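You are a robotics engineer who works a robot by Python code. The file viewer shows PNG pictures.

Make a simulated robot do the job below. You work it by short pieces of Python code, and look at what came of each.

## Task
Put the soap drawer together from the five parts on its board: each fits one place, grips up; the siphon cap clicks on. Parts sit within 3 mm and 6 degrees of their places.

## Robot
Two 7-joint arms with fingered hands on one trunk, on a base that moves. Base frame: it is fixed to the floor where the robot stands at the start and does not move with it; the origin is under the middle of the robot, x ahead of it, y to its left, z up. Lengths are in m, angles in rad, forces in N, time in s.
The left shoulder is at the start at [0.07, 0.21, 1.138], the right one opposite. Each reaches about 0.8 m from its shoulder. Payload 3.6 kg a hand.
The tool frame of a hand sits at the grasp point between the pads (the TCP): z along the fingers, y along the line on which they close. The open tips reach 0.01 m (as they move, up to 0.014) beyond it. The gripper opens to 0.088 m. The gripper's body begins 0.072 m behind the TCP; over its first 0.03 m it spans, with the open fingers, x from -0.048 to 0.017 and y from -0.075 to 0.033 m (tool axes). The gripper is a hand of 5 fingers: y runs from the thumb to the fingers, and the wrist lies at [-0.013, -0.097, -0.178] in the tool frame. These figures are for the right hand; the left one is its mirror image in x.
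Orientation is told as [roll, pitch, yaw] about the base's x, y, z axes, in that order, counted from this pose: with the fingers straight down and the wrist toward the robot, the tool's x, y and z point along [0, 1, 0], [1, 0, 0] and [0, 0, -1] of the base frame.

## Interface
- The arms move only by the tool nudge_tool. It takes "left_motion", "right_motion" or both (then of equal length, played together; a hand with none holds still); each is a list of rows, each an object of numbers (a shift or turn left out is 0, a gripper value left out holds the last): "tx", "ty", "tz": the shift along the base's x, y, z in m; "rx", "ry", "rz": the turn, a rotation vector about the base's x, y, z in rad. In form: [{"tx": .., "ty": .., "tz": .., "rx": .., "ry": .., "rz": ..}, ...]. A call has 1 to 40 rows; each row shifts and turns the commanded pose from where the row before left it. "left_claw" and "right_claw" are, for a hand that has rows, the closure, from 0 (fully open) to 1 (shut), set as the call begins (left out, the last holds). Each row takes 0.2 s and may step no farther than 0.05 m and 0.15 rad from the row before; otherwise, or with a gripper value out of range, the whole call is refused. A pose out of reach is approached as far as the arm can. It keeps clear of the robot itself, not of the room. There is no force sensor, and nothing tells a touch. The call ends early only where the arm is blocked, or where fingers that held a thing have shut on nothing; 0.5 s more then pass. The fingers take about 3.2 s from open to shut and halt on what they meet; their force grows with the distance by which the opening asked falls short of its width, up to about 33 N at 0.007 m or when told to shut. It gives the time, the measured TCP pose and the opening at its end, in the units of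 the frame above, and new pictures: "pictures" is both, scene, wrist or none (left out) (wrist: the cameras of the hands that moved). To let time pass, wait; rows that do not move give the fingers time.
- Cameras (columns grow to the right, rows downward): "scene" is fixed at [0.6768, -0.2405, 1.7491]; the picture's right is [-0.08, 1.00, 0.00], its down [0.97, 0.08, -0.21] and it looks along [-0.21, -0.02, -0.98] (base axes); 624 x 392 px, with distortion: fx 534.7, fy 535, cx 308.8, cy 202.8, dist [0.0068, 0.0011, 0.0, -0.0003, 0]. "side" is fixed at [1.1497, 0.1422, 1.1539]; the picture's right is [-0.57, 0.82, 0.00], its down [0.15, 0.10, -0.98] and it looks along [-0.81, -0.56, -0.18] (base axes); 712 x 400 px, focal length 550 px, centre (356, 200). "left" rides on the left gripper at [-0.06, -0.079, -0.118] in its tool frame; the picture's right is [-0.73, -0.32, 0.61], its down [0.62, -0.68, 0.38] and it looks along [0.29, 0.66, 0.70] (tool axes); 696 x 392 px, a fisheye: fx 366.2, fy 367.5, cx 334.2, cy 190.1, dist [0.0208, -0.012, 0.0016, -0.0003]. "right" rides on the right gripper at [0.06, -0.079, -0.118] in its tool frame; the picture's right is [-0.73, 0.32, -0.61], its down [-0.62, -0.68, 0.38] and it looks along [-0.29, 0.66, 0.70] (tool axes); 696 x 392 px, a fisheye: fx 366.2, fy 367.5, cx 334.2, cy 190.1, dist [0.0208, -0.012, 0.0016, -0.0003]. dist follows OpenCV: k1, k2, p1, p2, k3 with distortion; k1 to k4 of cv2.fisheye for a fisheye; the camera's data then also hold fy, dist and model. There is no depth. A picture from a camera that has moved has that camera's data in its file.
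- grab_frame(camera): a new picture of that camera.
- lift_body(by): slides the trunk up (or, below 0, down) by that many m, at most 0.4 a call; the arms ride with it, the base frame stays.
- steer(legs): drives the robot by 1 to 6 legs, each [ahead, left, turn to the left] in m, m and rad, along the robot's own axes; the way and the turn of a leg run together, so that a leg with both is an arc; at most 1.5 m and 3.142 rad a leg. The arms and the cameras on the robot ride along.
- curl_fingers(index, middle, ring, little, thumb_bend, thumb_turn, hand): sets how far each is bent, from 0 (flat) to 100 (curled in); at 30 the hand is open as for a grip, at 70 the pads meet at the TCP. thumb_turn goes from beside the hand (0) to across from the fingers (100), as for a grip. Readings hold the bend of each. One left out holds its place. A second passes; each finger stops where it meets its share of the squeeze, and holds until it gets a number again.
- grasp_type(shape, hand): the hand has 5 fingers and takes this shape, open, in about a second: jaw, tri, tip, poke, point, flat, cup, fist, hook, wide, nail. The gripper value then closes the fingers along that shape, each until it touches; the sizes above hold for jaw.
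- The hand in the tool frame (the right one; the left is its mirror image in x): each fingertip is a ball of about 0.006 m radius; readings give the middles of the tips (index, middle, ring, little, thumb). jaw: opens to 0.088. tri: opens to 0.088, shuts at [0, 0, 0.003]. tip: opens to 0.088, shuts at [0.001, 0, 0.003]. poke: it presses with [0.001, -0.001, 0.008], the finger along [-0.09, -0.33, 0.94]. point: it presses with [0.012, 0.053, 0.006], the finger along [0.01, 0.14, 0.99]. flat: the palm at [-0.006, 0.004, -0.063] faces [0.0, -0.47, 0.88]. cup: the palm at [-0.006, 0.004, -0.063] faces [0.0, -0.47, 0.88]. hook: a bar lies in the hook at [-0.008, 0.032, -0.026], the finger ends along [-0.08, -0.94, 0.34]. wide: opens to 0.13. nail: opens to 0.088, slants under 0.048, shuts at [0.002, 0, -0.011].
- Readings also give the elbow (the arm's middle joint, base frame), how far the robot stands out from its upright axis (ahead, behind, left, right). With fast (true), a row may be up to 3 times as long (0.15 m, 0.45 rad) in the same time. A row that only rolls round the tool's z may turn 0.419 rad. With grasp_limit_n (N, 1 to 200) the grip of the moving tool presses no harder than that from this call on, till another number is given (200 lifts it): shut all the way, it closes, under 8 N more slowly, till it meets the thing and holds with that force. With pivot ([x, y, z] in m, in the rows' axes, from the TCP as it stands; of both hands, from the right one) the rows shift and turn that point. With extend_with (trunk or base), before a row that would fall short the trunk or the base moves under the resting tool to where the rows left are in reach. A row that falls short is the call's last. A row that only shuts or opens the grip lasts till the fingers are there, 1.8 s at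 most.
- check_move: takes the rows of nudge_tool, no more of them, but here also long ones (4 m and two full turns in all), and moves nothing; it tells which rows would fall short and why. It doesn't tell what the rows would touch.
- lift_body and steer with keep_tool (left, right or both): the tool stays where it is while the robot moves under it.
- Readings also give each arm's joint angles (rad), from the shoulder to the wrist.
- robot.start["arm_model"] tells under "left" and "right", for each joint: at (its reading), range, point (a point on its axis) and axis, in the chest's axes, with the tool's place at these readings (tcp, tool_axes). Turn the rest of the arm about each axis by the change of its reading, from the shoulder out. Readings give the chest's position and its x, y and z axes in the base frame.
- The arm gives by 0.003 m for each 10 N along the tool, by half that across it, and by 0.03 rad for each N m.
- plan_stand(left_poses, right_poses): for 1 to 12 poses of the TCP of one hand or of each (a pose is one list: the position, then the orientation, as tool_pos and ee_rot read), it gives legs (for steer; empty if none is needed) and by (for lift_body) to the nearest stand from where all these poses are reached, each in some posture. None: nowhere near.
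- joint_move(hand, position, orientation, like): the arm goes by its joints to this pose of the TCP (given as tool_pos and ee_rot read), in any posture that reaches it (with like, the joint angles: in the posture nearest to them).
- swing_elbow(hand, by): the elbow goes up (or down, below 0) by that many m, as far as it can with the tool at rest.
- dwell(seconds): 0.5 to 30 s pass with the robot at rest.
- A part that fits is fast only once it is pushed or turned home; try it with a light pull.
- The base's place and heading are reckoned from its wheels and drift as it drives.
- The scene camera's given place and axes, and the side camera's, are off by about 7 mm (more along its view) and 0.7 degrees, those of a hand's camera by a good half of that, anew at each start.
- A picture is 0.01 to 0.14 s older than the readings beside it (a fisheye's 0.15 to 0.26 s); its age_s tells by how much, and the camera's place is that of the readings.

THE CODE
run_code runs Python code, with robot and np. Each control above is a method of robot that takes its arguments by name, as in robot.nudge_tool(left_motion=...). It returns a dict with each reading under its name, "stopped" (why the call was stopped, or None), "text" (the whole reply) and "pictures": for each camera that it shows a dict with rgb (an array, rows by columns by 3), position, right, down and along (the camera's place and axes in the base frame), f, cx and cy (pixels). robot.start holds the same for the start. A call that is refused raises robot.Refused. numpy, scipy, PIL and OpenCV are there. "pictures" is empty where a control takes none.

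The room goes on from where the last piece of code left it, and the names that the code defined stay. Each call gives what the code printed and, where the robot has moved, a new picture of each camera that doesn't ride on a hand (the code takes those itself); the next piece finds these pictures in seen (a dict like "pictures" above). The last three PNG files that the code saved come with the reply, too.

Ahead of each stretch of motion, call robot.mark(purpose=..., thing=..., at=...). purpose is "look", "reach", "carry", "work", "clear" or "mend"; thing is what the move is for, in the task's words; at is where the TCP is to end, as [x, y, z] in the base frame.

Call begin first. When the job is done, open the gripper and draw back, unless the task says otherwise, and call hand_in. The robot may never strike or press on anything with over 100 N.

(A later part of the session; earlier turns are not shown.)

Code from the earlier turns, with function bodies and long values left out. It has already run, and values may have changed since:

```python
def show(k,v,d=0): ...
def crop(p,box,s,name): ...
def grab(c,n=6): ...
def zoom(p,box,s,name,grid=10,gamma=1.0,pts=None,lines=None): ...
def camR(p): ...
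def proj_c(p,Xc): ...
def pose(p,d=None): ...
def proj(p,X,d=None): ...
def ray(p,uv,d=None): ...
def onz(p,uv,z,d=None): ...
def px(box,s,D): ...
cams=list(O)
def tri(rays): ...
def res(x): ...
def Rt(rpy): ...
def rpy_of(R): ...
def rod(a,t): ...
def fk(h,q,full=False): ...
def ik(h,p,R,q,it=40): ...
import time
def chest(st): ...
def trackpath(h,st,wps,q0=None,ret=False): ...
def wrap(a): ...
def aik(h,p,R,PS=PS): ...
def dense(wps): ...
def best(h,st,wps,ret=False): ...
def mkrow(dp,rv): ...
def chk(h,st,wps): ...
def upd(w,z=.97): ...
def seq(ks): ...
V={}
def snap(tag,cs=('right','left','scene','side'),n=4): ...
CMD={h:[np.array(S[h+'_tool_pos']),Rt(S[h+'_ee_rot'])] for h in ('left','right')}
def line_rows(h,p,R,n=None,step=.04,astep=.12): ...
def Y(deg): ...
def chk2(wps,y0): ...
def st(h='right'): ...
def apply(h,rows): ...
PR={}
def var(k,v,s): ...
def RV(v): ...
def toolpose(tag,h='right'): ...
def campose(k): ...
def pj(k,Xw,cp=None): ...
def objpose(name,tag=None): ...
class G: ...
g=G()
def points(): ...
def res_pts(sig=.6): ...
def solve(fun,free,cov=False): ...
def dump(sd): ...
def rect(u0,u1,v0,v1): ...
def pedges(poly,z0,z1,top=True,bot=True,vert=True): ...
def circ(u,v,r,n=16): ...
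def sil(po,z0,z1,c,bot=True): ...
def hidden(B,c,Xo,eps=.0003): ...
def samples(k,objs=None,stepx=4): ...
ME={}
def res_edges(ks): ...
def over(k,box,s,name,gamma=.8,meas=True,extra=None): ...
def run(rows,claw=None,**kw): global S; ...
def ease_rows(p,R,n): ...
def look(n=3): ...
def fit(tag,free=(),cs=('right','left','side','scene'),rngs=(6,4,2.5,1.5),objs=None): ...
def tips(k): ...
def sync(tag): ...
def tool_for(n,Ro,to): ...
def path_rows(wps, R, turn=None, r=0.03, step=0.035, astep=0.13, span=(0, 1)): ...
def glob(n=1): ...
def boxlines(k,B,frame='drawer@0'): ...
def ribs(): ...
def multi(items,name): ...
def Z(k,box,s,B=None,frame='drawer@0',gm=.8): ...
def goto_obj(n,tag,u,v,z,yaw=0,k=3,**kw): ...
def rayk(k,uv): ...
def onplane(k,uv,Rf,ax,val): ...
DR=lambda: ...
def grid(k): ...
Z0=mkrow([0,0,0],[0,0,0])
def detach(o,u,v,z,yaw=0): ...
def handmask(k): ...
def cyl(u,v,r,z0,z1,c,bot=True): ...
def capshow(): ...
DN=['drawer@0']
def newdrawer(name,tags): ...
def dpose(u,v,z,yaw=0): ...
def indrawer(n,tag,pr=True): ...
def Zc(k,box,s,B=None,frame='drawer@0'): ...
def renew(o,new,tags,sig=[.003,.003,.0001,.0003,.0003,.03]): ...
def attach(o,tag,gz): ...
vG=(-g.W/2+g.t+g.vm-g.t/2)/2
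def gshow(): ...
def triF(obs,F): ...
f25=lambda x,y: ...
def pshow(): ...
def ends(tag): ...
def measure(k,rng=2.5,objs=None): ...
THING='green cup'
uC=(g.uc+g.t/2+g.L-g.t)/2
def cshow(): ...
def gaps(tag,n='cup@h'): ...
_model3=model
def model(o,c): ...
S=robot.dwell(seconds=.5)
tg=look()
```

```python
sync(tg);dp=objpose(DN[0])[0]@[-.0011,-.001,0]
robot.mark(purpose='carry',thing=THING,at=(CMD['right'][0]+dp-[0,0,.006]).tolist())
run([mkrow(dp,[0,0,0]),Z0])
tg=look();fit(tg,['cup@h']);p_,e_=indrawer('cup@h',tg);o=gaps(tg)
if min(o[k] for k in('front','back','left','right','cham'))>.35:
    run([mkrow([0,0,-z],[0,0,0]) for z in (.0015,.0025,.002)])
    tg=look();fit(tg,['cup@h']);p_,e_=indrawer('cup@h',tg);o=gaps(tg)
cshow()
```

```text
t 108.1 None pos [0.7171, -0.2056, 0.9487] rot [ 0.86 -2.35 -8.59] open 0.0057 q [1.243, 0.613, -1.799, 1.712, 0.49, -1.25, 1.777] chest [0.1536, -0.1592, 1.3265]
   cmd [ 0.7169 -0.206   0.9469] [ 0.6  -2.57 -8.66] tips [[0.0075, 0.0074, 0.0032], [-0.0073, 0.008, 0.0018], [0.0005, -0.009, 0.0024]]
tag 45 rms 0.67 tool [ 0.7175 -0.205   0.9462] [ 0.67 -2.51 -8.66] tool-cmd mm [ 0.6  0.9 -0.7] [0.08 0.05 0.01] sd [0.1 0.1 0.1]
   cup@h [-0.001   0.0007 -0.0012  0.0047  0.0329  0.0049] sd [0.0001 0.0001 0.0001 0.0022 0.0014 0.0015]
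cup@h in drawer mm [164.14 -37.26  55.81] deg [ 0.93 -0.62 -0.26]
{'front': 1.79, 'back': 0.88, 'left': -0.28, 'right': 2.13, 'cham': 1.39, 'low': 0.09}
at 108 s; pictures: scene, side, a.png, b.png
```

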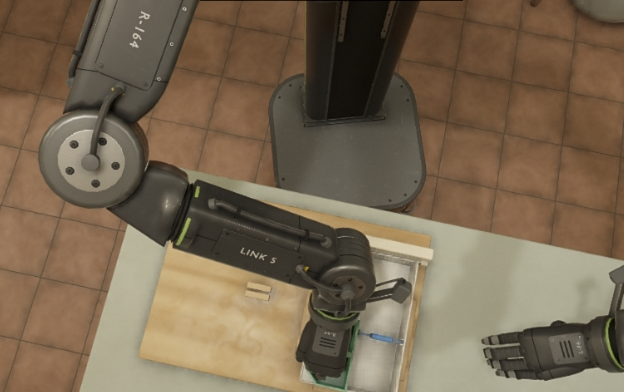

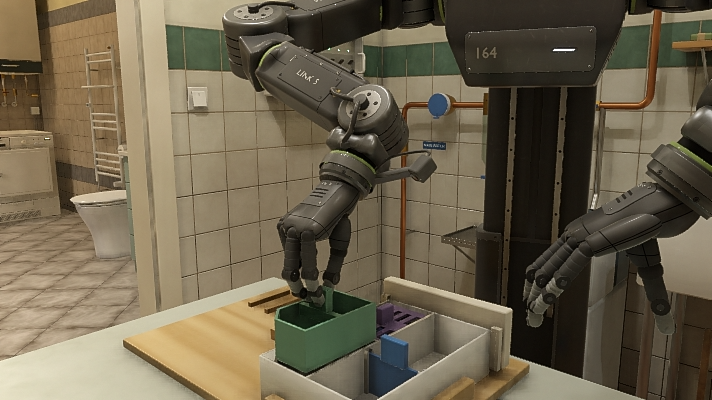

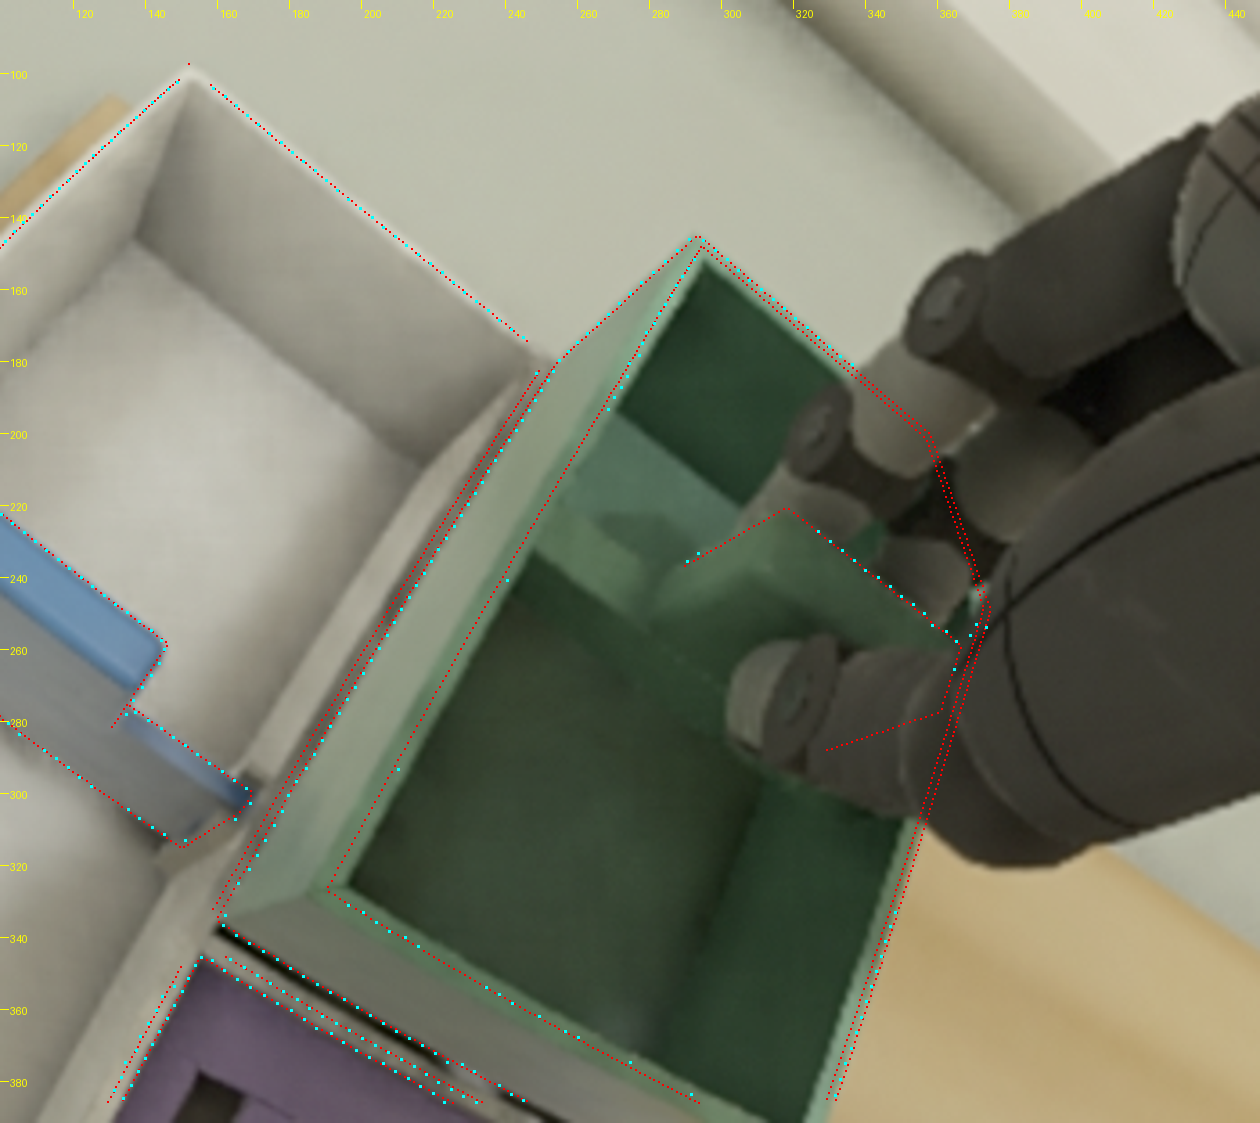

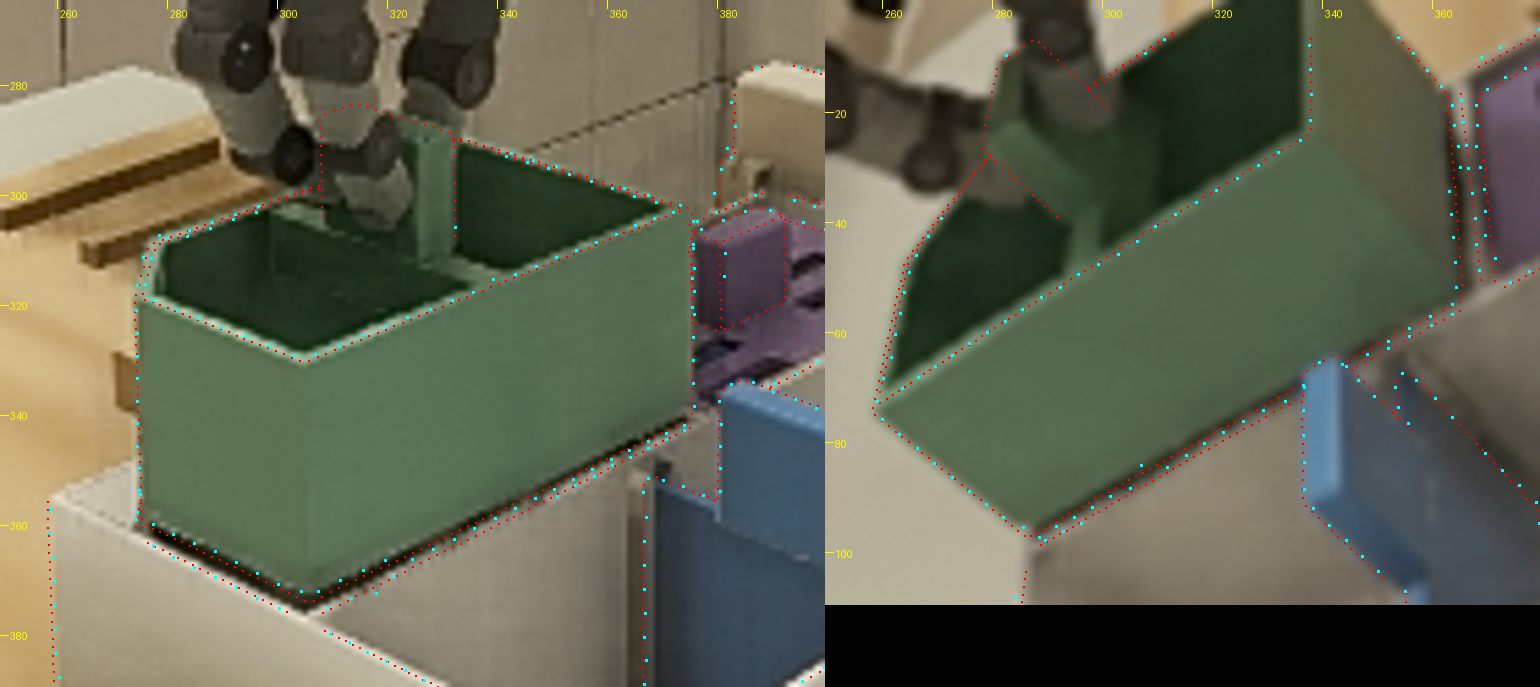

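```python
dp=objpose(DN[0])[0]@[-.0002,-.0012,0]
robot.mark(purpose='carry',thing=THING,at=(CMD['right'][0]+dp-[0,0,.006]).tolist())
run([mkrow(dp,[0,0,0]),Z0])
tg=look();fit(tg,['cup@h']);p_,e_=indrawer('cup@h',tg);o=gaps(tg)
if min(o[k] for k in('front','back','left','right','cham'))>.35:
    run([mkrow([0,0,-z],[0,0,0]) for z in (.0015,.0025,.002)])
    tg=look();fit(tg,['cup@h']);p_,e_=indrawer('cup@h',tg);o=gaps(tg)
cshow()
```

```text
t 108.5 None pos [0.7153, -0.2054, 0.9476] rot [ 0.69 -2.35 -8.48] open 0.0057 q [1.241, 0.614, -1.799, 1.714, 0.489, -1.25, 1.778] chest [0.1536, -0.1592, 1.3265]
   cmd [ 0.7166 -0.2071  0.9469] [ 0.6  -2.57 -8.66] tips [[0.0075, 0.0074, 0.0032], [-0.0073, 0.008, 0.0018], [0.0005, -0.009, 0.0024]]
tag 46 rms 0.64 tool [ 0.7166 -0.2061  0.946 ] [ 0.68 -2.54 -8.62] tool-cmd mm [ 0.   1.  -0.9] [0.09 0.01 0.04] sd [0.1 0.1 0.1]
   cup@h [-0.0009  0.0007 -0.0013  0.006   0.0319  0.0054] sd [0.0001 0.0001 0.0001 0.0021 0.0014 0.0014]
cup@h in drawer mm [163.49 -38.39  55.54] deg [ 1.01 -0.72 -0.19]
{'front': 1.19, 'back': 1.57, 'left': 0.91, 'right': 1.05, 'cham': 1.08, 'low': -0.31}
t 109.5 None pos [0.7151, -0.207, 0.9438] rot [ 0.8  -2.46 -8.65] open 0.0058 q [1.232, 0.611, -1.799, 1.702, 0.48, -1.241, 1.78] chest [0.1511, -0.1579, 1.3282]
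   cmd [ 0.7166 -0.2071  0.9409] [ 0.6  -2.57 -8.66] tips [[0.0075, 0.0074, 0.0032], [-0.0073, 0.008, 0.0018], [0.0005, -0.009, 0.0024]]
tag 47 rms 0.64 tool [ 0.7164 -0.207   0.9419] [ 0.63 -2.56 -8.66] tool-cmd mm [-0.2  0.1  1. ] [ 0.03  0.   -0.  ] sd [0.1 0.1 0.1]
   cup@h [-0.0008  0.0007 -0.0011 -0.0053  0.0455  0.0068] sd [0.0001 0.0001 0.0001 0.002  0.0014 0.0013]
cup@h in drawer mm [162.74 -40.04  51.65] deg [ 0.3   0.05 -0.16]
{'front': 0.44, 'back': 2.32, 'left': 2.58, 'right': -0.59, 'cham': 0.46, 'low': -3.18}
at 109 s; pictures: scene, side, a.png, b.png
```

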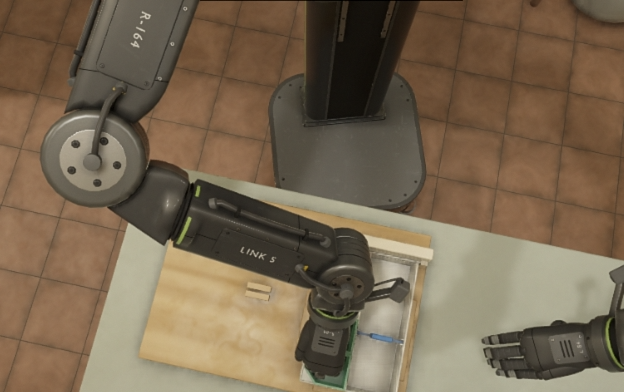

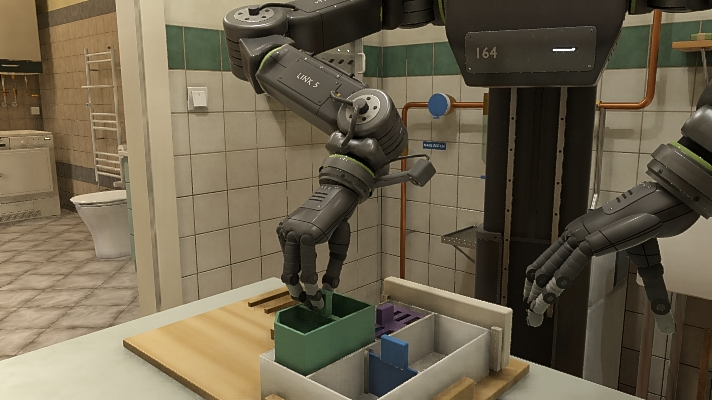

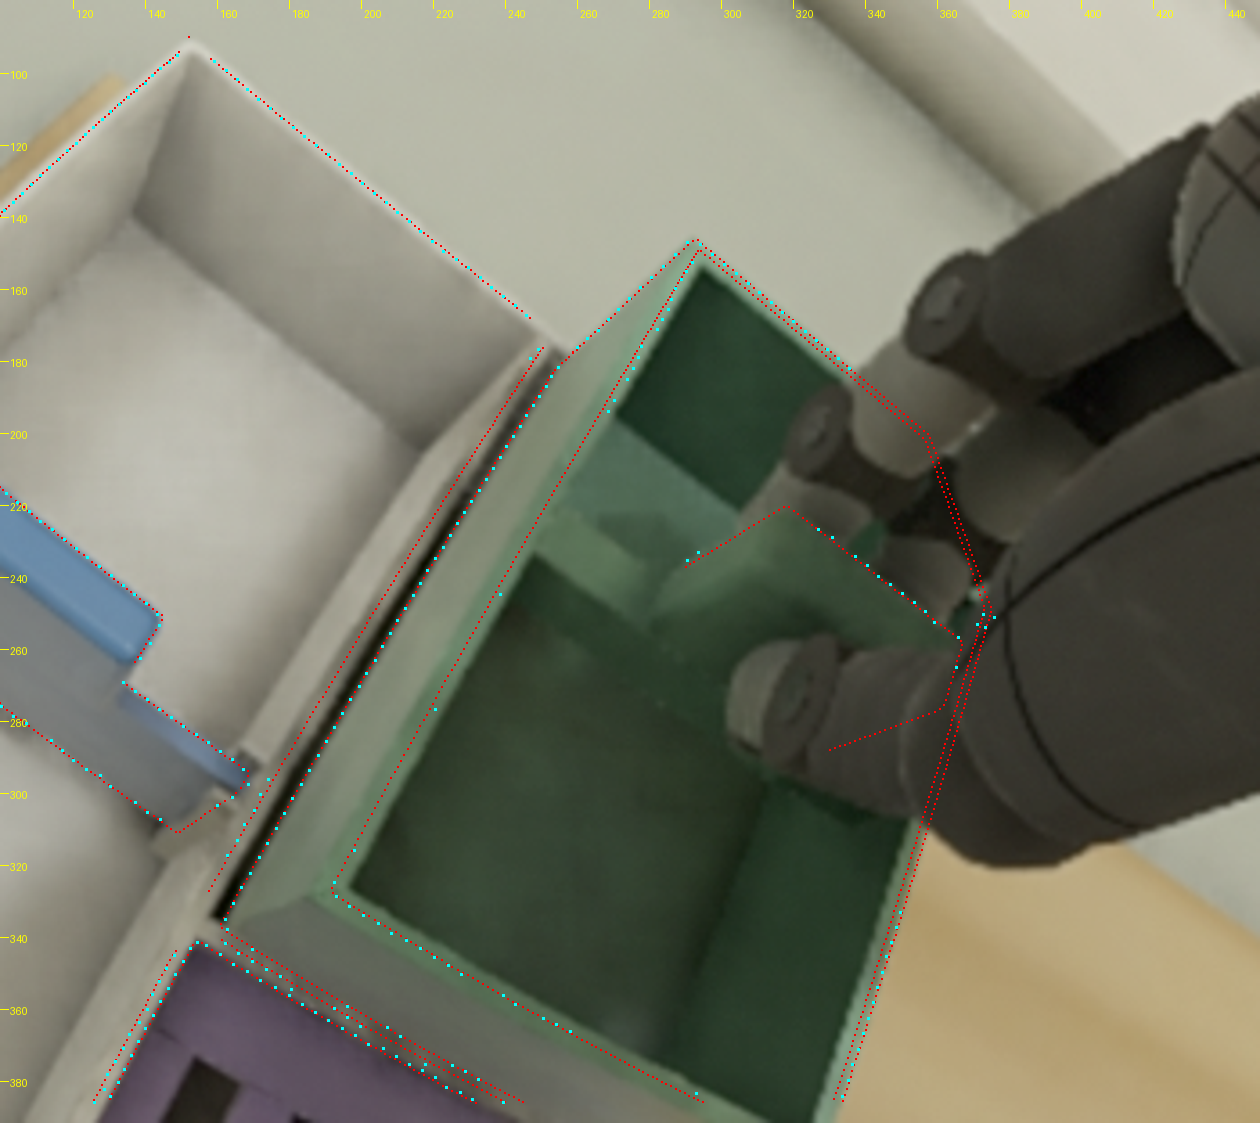

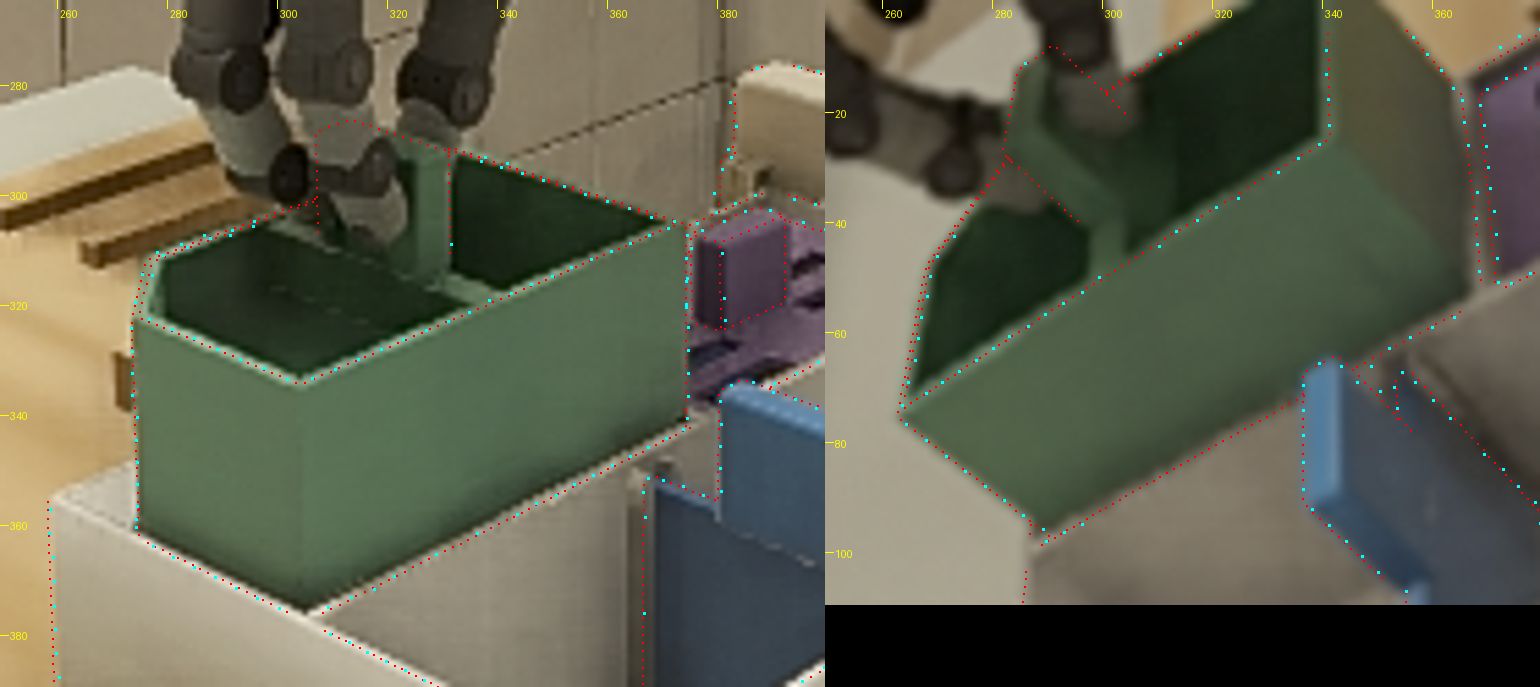

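```python
dp=objpose(DN[0])[0]@[.0006,.0012,0]
robot.mark(purpose='carry',thing=THING,at=(CMD['right'][0]+dp-[0,0,.046]).tolist())
run([mkrow(dp,[0,0,0])]+[mkrow([0,0,-z],[0,0,0]) for z in (.001,.002,.002)])
tg=look();fit(tg,['cup@h']);p_,e_=indrawer('cup@h',tg);o=gaps(tg)
if p_[2]<.0485 and np.abs(e_).max()<1.8:
    goto_obj('cup@h',tg,(uC+p_[0])/2,(vG+p_[1])/2,.005,k=9)
    tg=look();fit(tg,['cup@h','drawer@1']);p_,e_=indrawer('cup@h',tg);o=gaps(tg)
cshow()
```

```text
t 110.5 None pos [0.7169, -0.2052, 0.9416] rot [ 0.74 -2.58 -8.59] open 0.0063 q [1.246, 0.604, -1.82, 1.691, 0.487, -1.229, 1.791] chest [0.151, -0.1587, 1.3267]
   cmd [ 0.7173 -0.206   0.9359] [ 0.6  -2.57 -8.66] tips [[0.0064, 0.0077, 0.0034], [-0.0073, 0.008, 0.0018], [0.0005, -0.009, 0.0024]]
tag 48 rms 0.71 tool [ 0.7177 -0.2056  0.9407] [ 0.63 -2.67 -8.58] tool-cmd mm [0.3 0.4 4.8] [ 0.01 -0.11  0.08] sd [0.1 0.1 0.1]
   cup@h [-0.0008  0.0004 -0.0005 -0.0028  0.0692 -0.0042] sd [0.0001 0.0001 0.0001 0.0025 0.0016 0.0018]
cup@h in drawer mm [162.5  -38.52  51.08] deg [ 0.48  1.3  -0.69]
{'front': -0.09, 'back': 2.28, 'left': 0.59, 'right': 0.64, 'cham': 1.47, 'low': -4.83}
at 111 s; pictures: scene, side, a.png, b.png
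```

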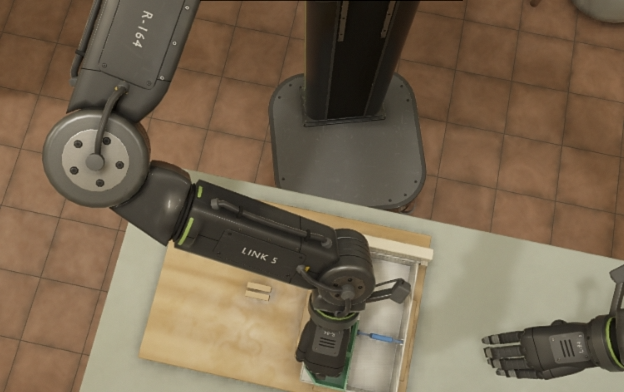

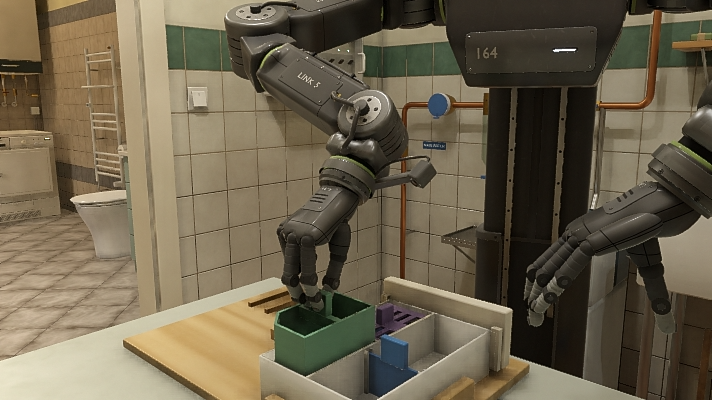

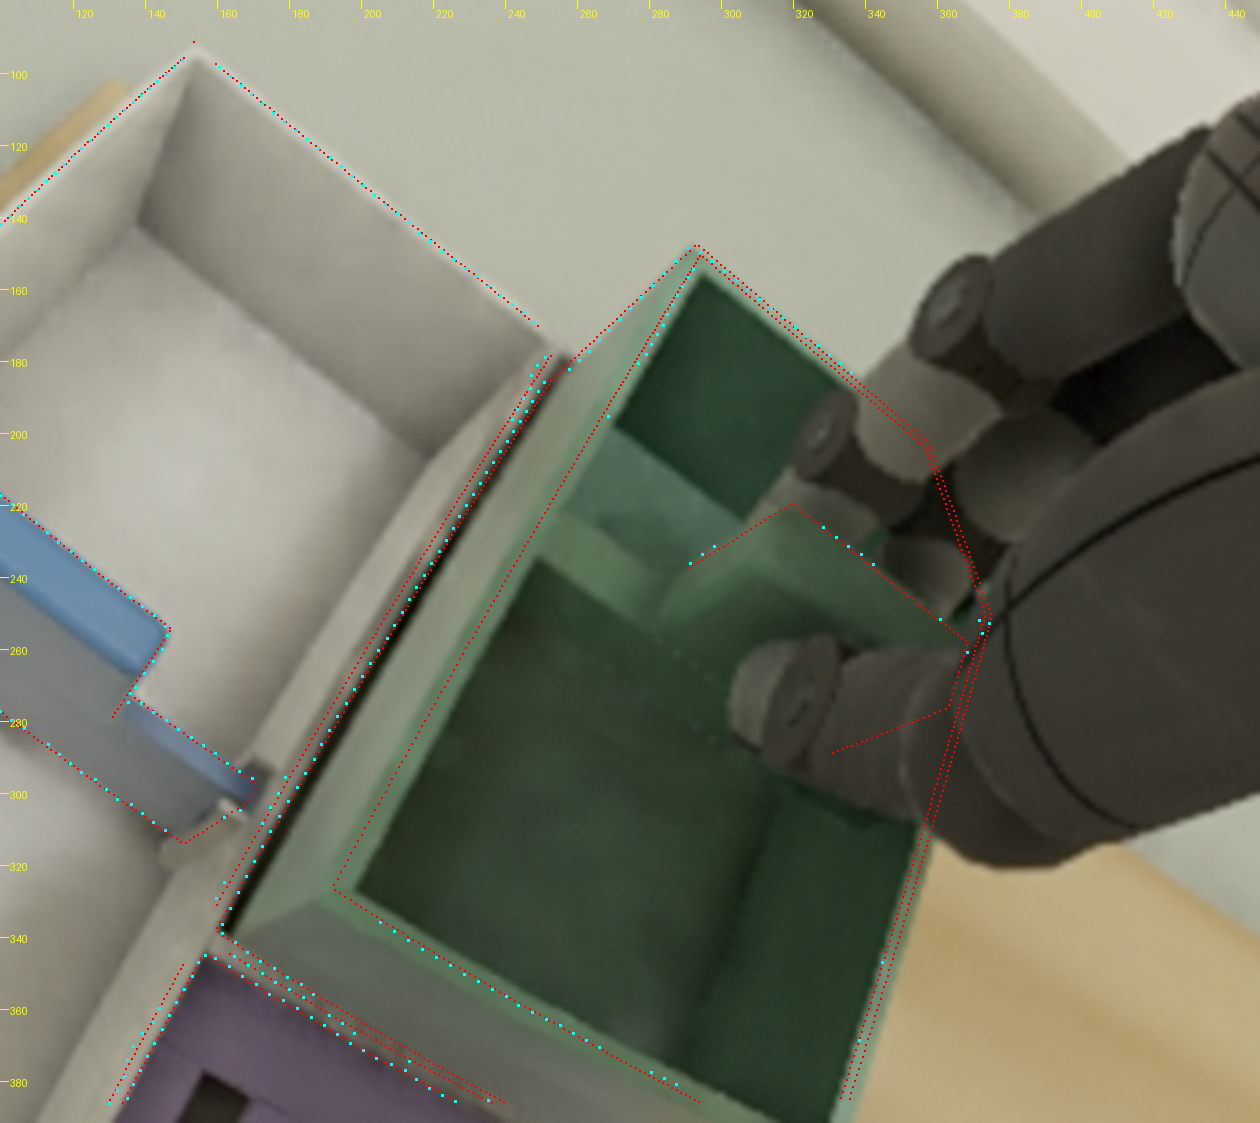

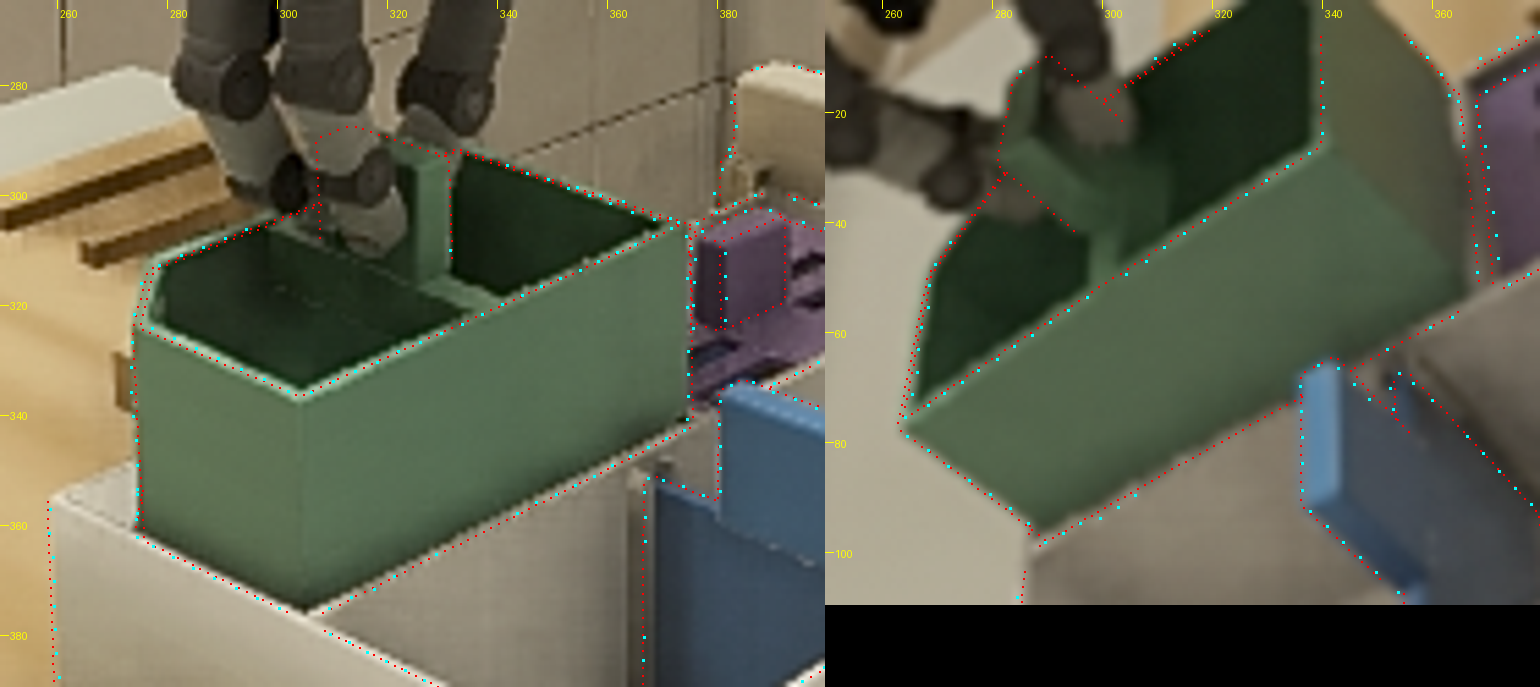

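```python
_meas3=measure
def measure(k,rng=2.5,objs=None):
    _meas3(k,rng,objs)
    for n in list(ME[k]):
        if n in('cup@h','cup@p'):
            m=ME[k][n];E=model('cup',m['c'])[1][m['ei']];ok=~((E[:,2]<.001)&(E[:,5]<.001))
            for f in('ei','fr','nr','uv','sg'): m[f]=m[f][ok]
_model4=model
def model(o,c):
    B,E=_model4(o,c)
    if o=='cup':
        e=g.ct;a,b=g.cl/2-e,g.cw/2-e;cc=g.cc-e*.586;pi_=[(a,b),(-a,b),(-a,-b),(a-cc,-b),(a,-b+cc)]
        if np.linalg.norm(c)<.3: E=np.array([tuple(x) for x in E if x[6]==0]+pedges(pi_,0,g.chh,True,False,False))
    return B,E
for t_ in (39,46,47,48):
    PR['cup@h']=np.array([-.0007,.0007,-.001,-.005,.04,-.028 if t_<42 else .004])
    fit(t_,['cup@h'],rngs=(5,3,2,1.5));indrawer('cup@h',t_);gaps(t_)
```

```text
tag 39 rms 0.60 tool [ 0.717  -0.2057  0.9543] [-0.   -0.7  -4.42] tool-cmd mm [-0.2 -0.2  1.3] [-0.26  0.23 -0.12] sd [0.1 0.1 0.1]
   cup@h [-0.0002  0.0002 -0.0019 -0.005   0.0398 -0.0291] sd [0.0001 0.0001 0.0001 0.0022 0.0016 0.0014]
cup@h in drawer mm [162.19 -39.77  63.28] deg [-0.26  1.58  2.  ]
{'front': -1.11, 'back': 2.56, 'left': 0.68, 'right': -2.01, 'cham': 1.13, 'low': 7.08}
tag 46 rms 0.61 tool [ 0.7166 -0.2061  0.9461] [ 0.61 -2.51 -8.62] tool-cmd mm [ 0.1  1.1 -0.8] [0.02 0.05 0.04] sd [0.1 0.1 0.1]
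   cup@h [-0.0007  0.0006 -0.0016  0.014   0.0367  0.0043] sd [0.0001 0.0001 0.0001 0.0022 0.0016 0.0014]
cup@h in drawer mm [163.43 -38.04  55.43] deg [ 1.4  -0.41 -0.25]
{'front': 1.09, 'back': 1.6, 'left': 0.52, 'right': 1.37, 'cham': 1.34, 'low': -0.37}
tag 47 rms 0.63 tool [ 0.7163 -0.207   0.942 ] [ 0.6  -2.6  -8.68] tool-cmd mm [-0.3  0.2  1.1] [-0.   -0.03 -0.01] sd [0.1 0.1 0.1]
   cup@h [-0.0006  0.0006 -0.0014  0.0004  0.0487  0.0061] sd [0.0001 0.0001 0.0001 0.0022 0.0016 0.0014]
cup@h in drawer mm [162.7  -39.81  51.49] deg [ 0.61  0.2  -0.2 ]
{'front': 0.38, 'back': 2.34, 'left': 2.32, 'right': -0.38, 'cham': 0.63, 'low': -3.6}
tag 48 rms 0.64 tool [ 0.7176 -0.2056  0.9408] [ 0.64 -2.7  -8.58] tool-cmd mm [0.3 0.5 4.9] [ 0.02 -0.14  0.08] sd [0.1 0.1 0.1]
   cup@h [-0.0006  0.0003 -0.0004 -0.0217  0.0706  0.0051] sd [0.0001 0.0001 0.0001 0.0022 0.0015 0.0014]
cup@h in drawer mm [162.64 -39.75  51.27] deg [-0.62  1.35 -0.2 ]
{'front': 0.35, 'back': 2.43, 'left': 2.26, 'right': -0.32, 'cham': 0.73, 'low': -4.93}
at 111 s; pictures: none, as the robot has not moved
```

```python
robot.mark(purpose='mend',thing=THING,at=(CMD['right'][0]+[0,0,.0065]).tolist())
run([mkrow([0,0,.0035],[0,0,0]),mkrow([0,0,.003],[0,0,0]),Z0,Z0])
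tg=look();fit(tg,['cup@h']);p_,e_=indrawer('cup@h',tg);o=gaps(tg);fit(tg,['cup@h','drawer@1'],rngs=(1.5,));p_,e_=indrawer('cup@h',tg);o=gaps(tg);cshow()
```

```text
t 111.4 None pos [0.7189, -0.2065, 0.9425] rot [ 0.74 -2.35 -8.48] open 0.0059 q [1.248, 0.607, -1.817, 1.7, 0.49, -1.234, 1.785] chest [0.1517, -0.159, 1.3265]
   cmd [ 0.7173 -0.206   0.9424] [ 0.6  -2.57 -8.66] tips [[0.0064, 0.0077, 0.0034], [-0.0073, 0.008, 0.0018], [0.0005, -0.009, 0.0024]]
tag 49 rms 0.64 tool [ 0.7174 -0.2059  0.9412] [ 0.57 -2.5  -8.5 ] tool-cmd mm [ 0.1  0.2 -1.2] [-0.02  0.07  0.16] sd [0.1 0.1 0.1]
   cup@h [-0.0007  0.0004 -0.0013 -0.0204  0.0535  0.0042] sd [0.0001 0.0001 0.0001 0.0022 0.0016 0.0014]
cup@h in drawer mm [163.15 -39.97  50.84] deg [-0.6   0.57 -0.17]
{'front': 0.85, 'back': 1.92, 'left': 2.51, 'right': -0.53, 'cham': 0.21, 'low': -4.64}
tag 49 rms 0.64 tool [ 0.7174 -0.2059  0.9412] [ 0.55 -2.51 -8.51] tool-cmd mm [ 0.1  0.1 -1.2] [-0.04  0.06  0.15] sd [0.1 0.1 0.1]
   cup@h [-0.0007  0.0004 -0.0013 -0.021   0.0535  0.0045] sd [0.0001 0.0001 0.0001 0.0022 0.0016 0.0014]
   drawer@1 [ 0.5602 -0.1435 -0.     -0.     -0.0002 -0.1414] sd [0.0001 0.0001 0.0001 0.0003 0.0003 0.0011]
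cup@h in drawer mm [163.17 -39.91  50.85] deg [-0.66  0.56 -0.15]
{'front': 0.88, 'back': 1.92, 'left': 2.47, 'right': -0.46, 'cham': 0.25, 'low': -4.66}
at 111 s; pictures: scene, side, a.png, b.png
```

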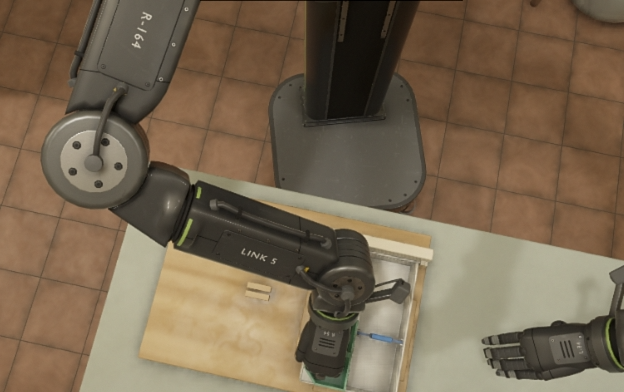

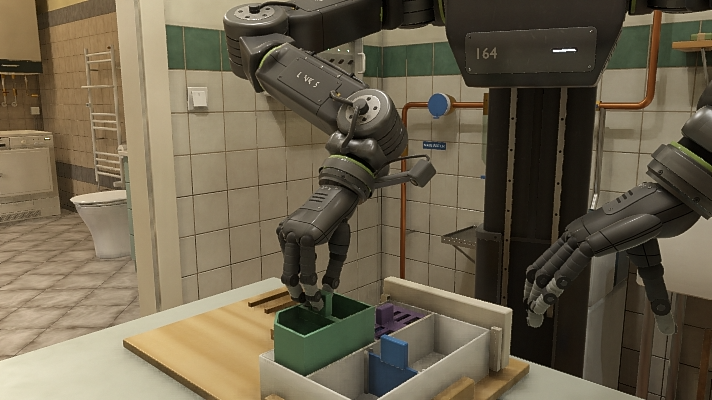

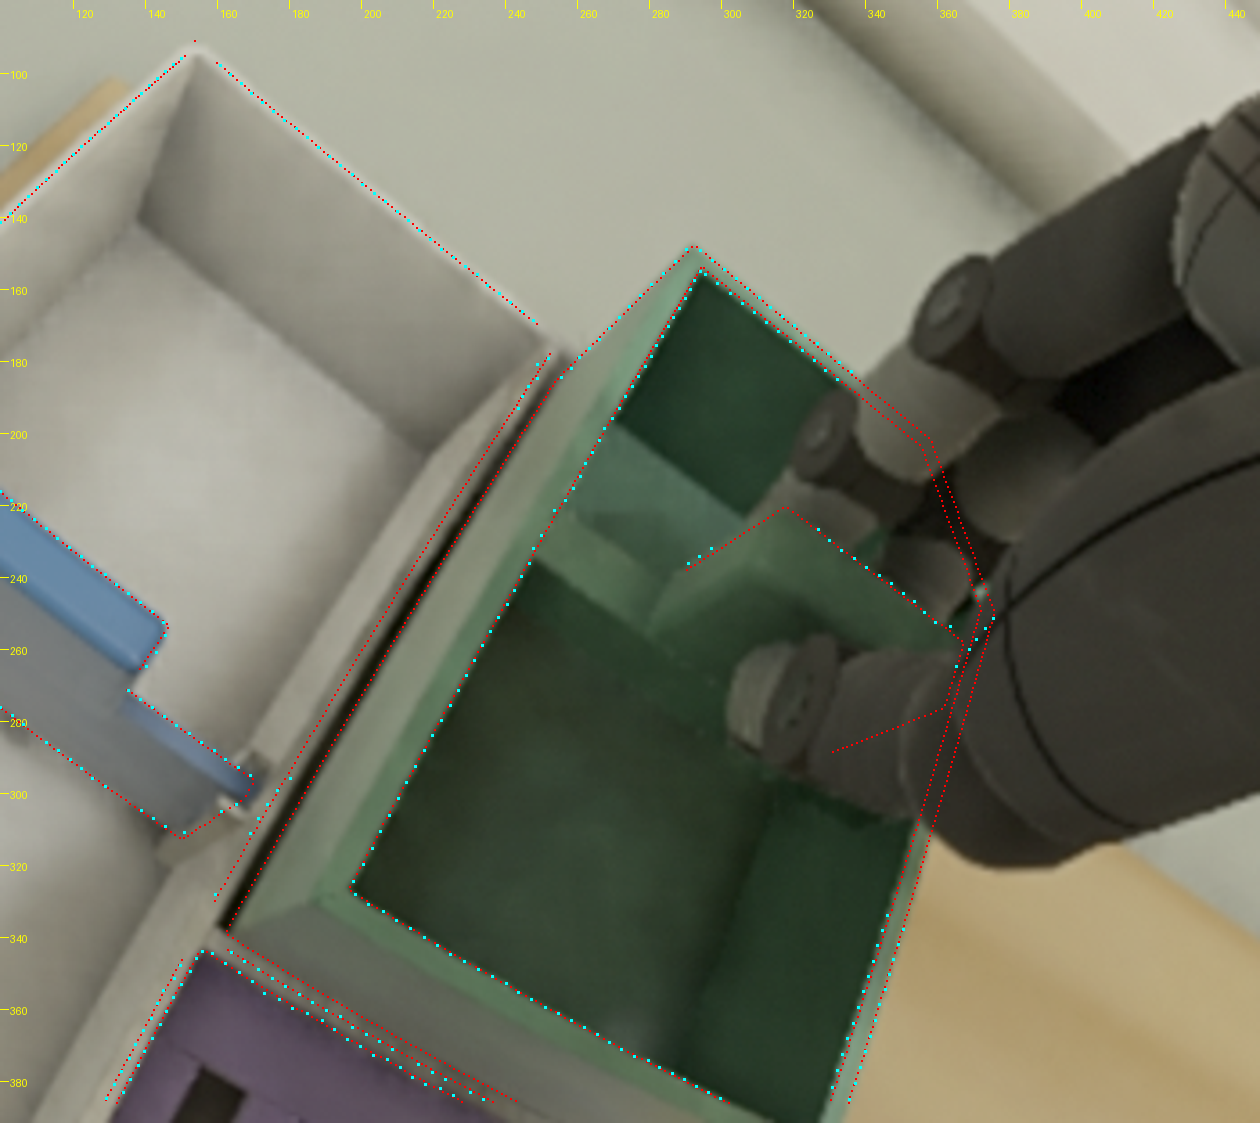

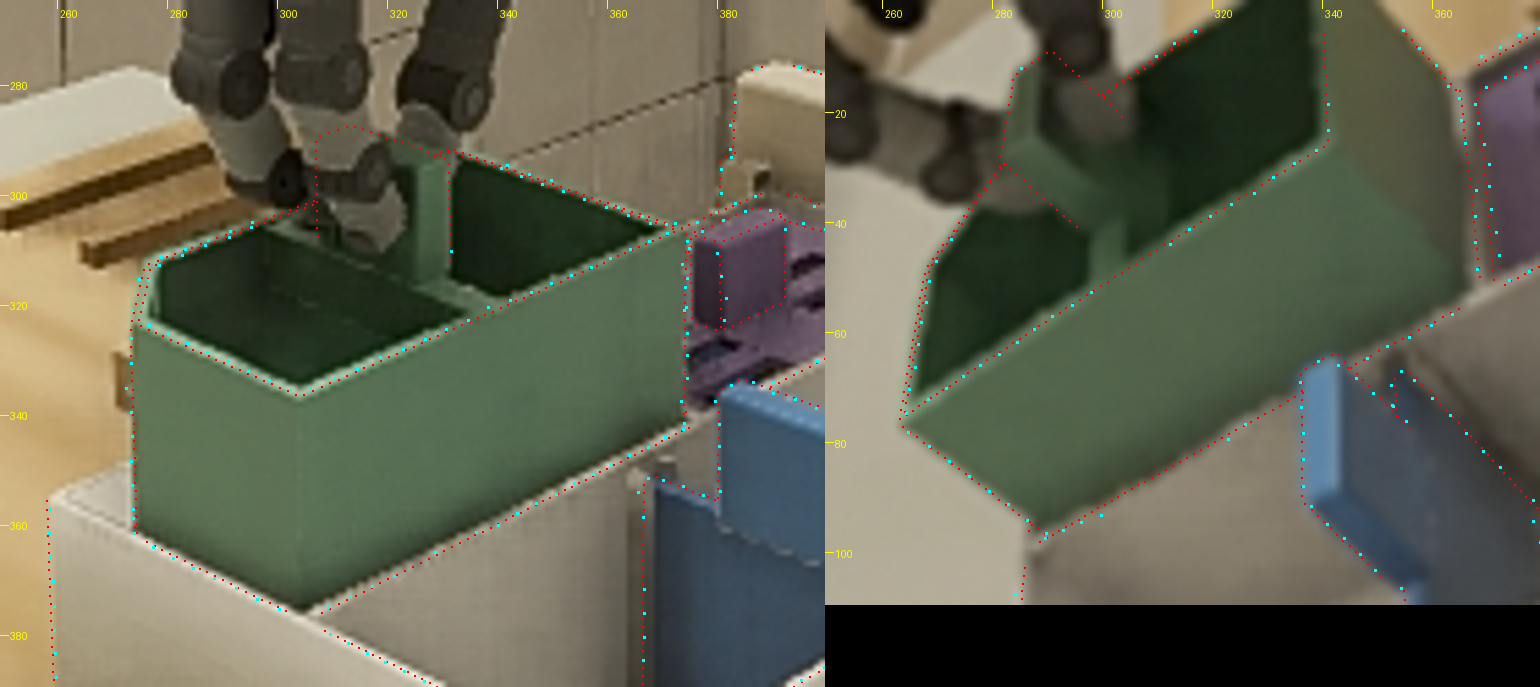

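```python
dp=objpose(DN[0])[0]@[.0004,.0016,0]
robot.mark(purpose='carry',thing=THING,at=(CMD['right'][0]+dp-[0,0,.046]).tolist())
run([mkrow(dp,[0,0,0]),Z0,Z0])
tg=look();fit(tg,['cup@h']);p_,e_=indrawer('cup@h',tg);o=gaps(tg)
if min(o[k] for k in('front','back','left','right','cham'))>.3:
    run([mkrow([0,0,-z],[0,0,0]) for z in (.0015,.002,.0015)])
    tg=look();fit(tg,['cup@h']);p_,e_=indrawer('cup@h',tg);o=gaps(tg)
    if p_[2]<.0488 and np.abs(e_).max()<1.6:
        goto_obj('cup@h',tg,(uC+p_[0])/2,(vG+p_[1])/2,.028,k=6)
        tg=look();fit(tg,['cup@h','drawer@1']);p_,e_=indrawer('cup@h',tg);o=gaps(tg)
cshow()
```

```text
t 112.1 None pos [0.7178, -0.2048, 0.9436] rot [ 0.74 -2.35 -8.54] open 0.0059 q [1.248, 0.602, -1.815, 1.695, 0.492, -1.236, 1.785] chest [0.152, -0.1593, 1.3266]
   cmd [ 0.7179 -0.2045  0.9424] [ 0.6  -2.57 -8.66] tips [[0.0064, 0.0077, 0.0034], [-0.0073, 0.008, 0.0018], [0.0005, -0.009, 0.0024]]
tag 50 rms 0.65 tool [ 0.7178 -0.2052  0.9416] [ 0.45 -2.48 -8.63] tool-cmd mm [-0.1 -0.7 -0.8] [-0.13  0.1   0.02] sd [0.1 0.1 0.1]
   cup@h [-0.0006  0.0003 -0.0016 -0.0194  0.0554 -0.0058] sd [0.0001 0.0001 0.0001 0.0023 0.0016 0.0014]
cup@h in drawer mm [163.42 -39.18  50.95] deg [-0.65  0.7  -0.87]
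{'front': 0.73, 'back': 1.26, 'left': 1.1, 'right': -0.13, 'cham': 0.26, 'low': -4.68}
at 112 s; pictures: scene, side, a.png, b.png
```

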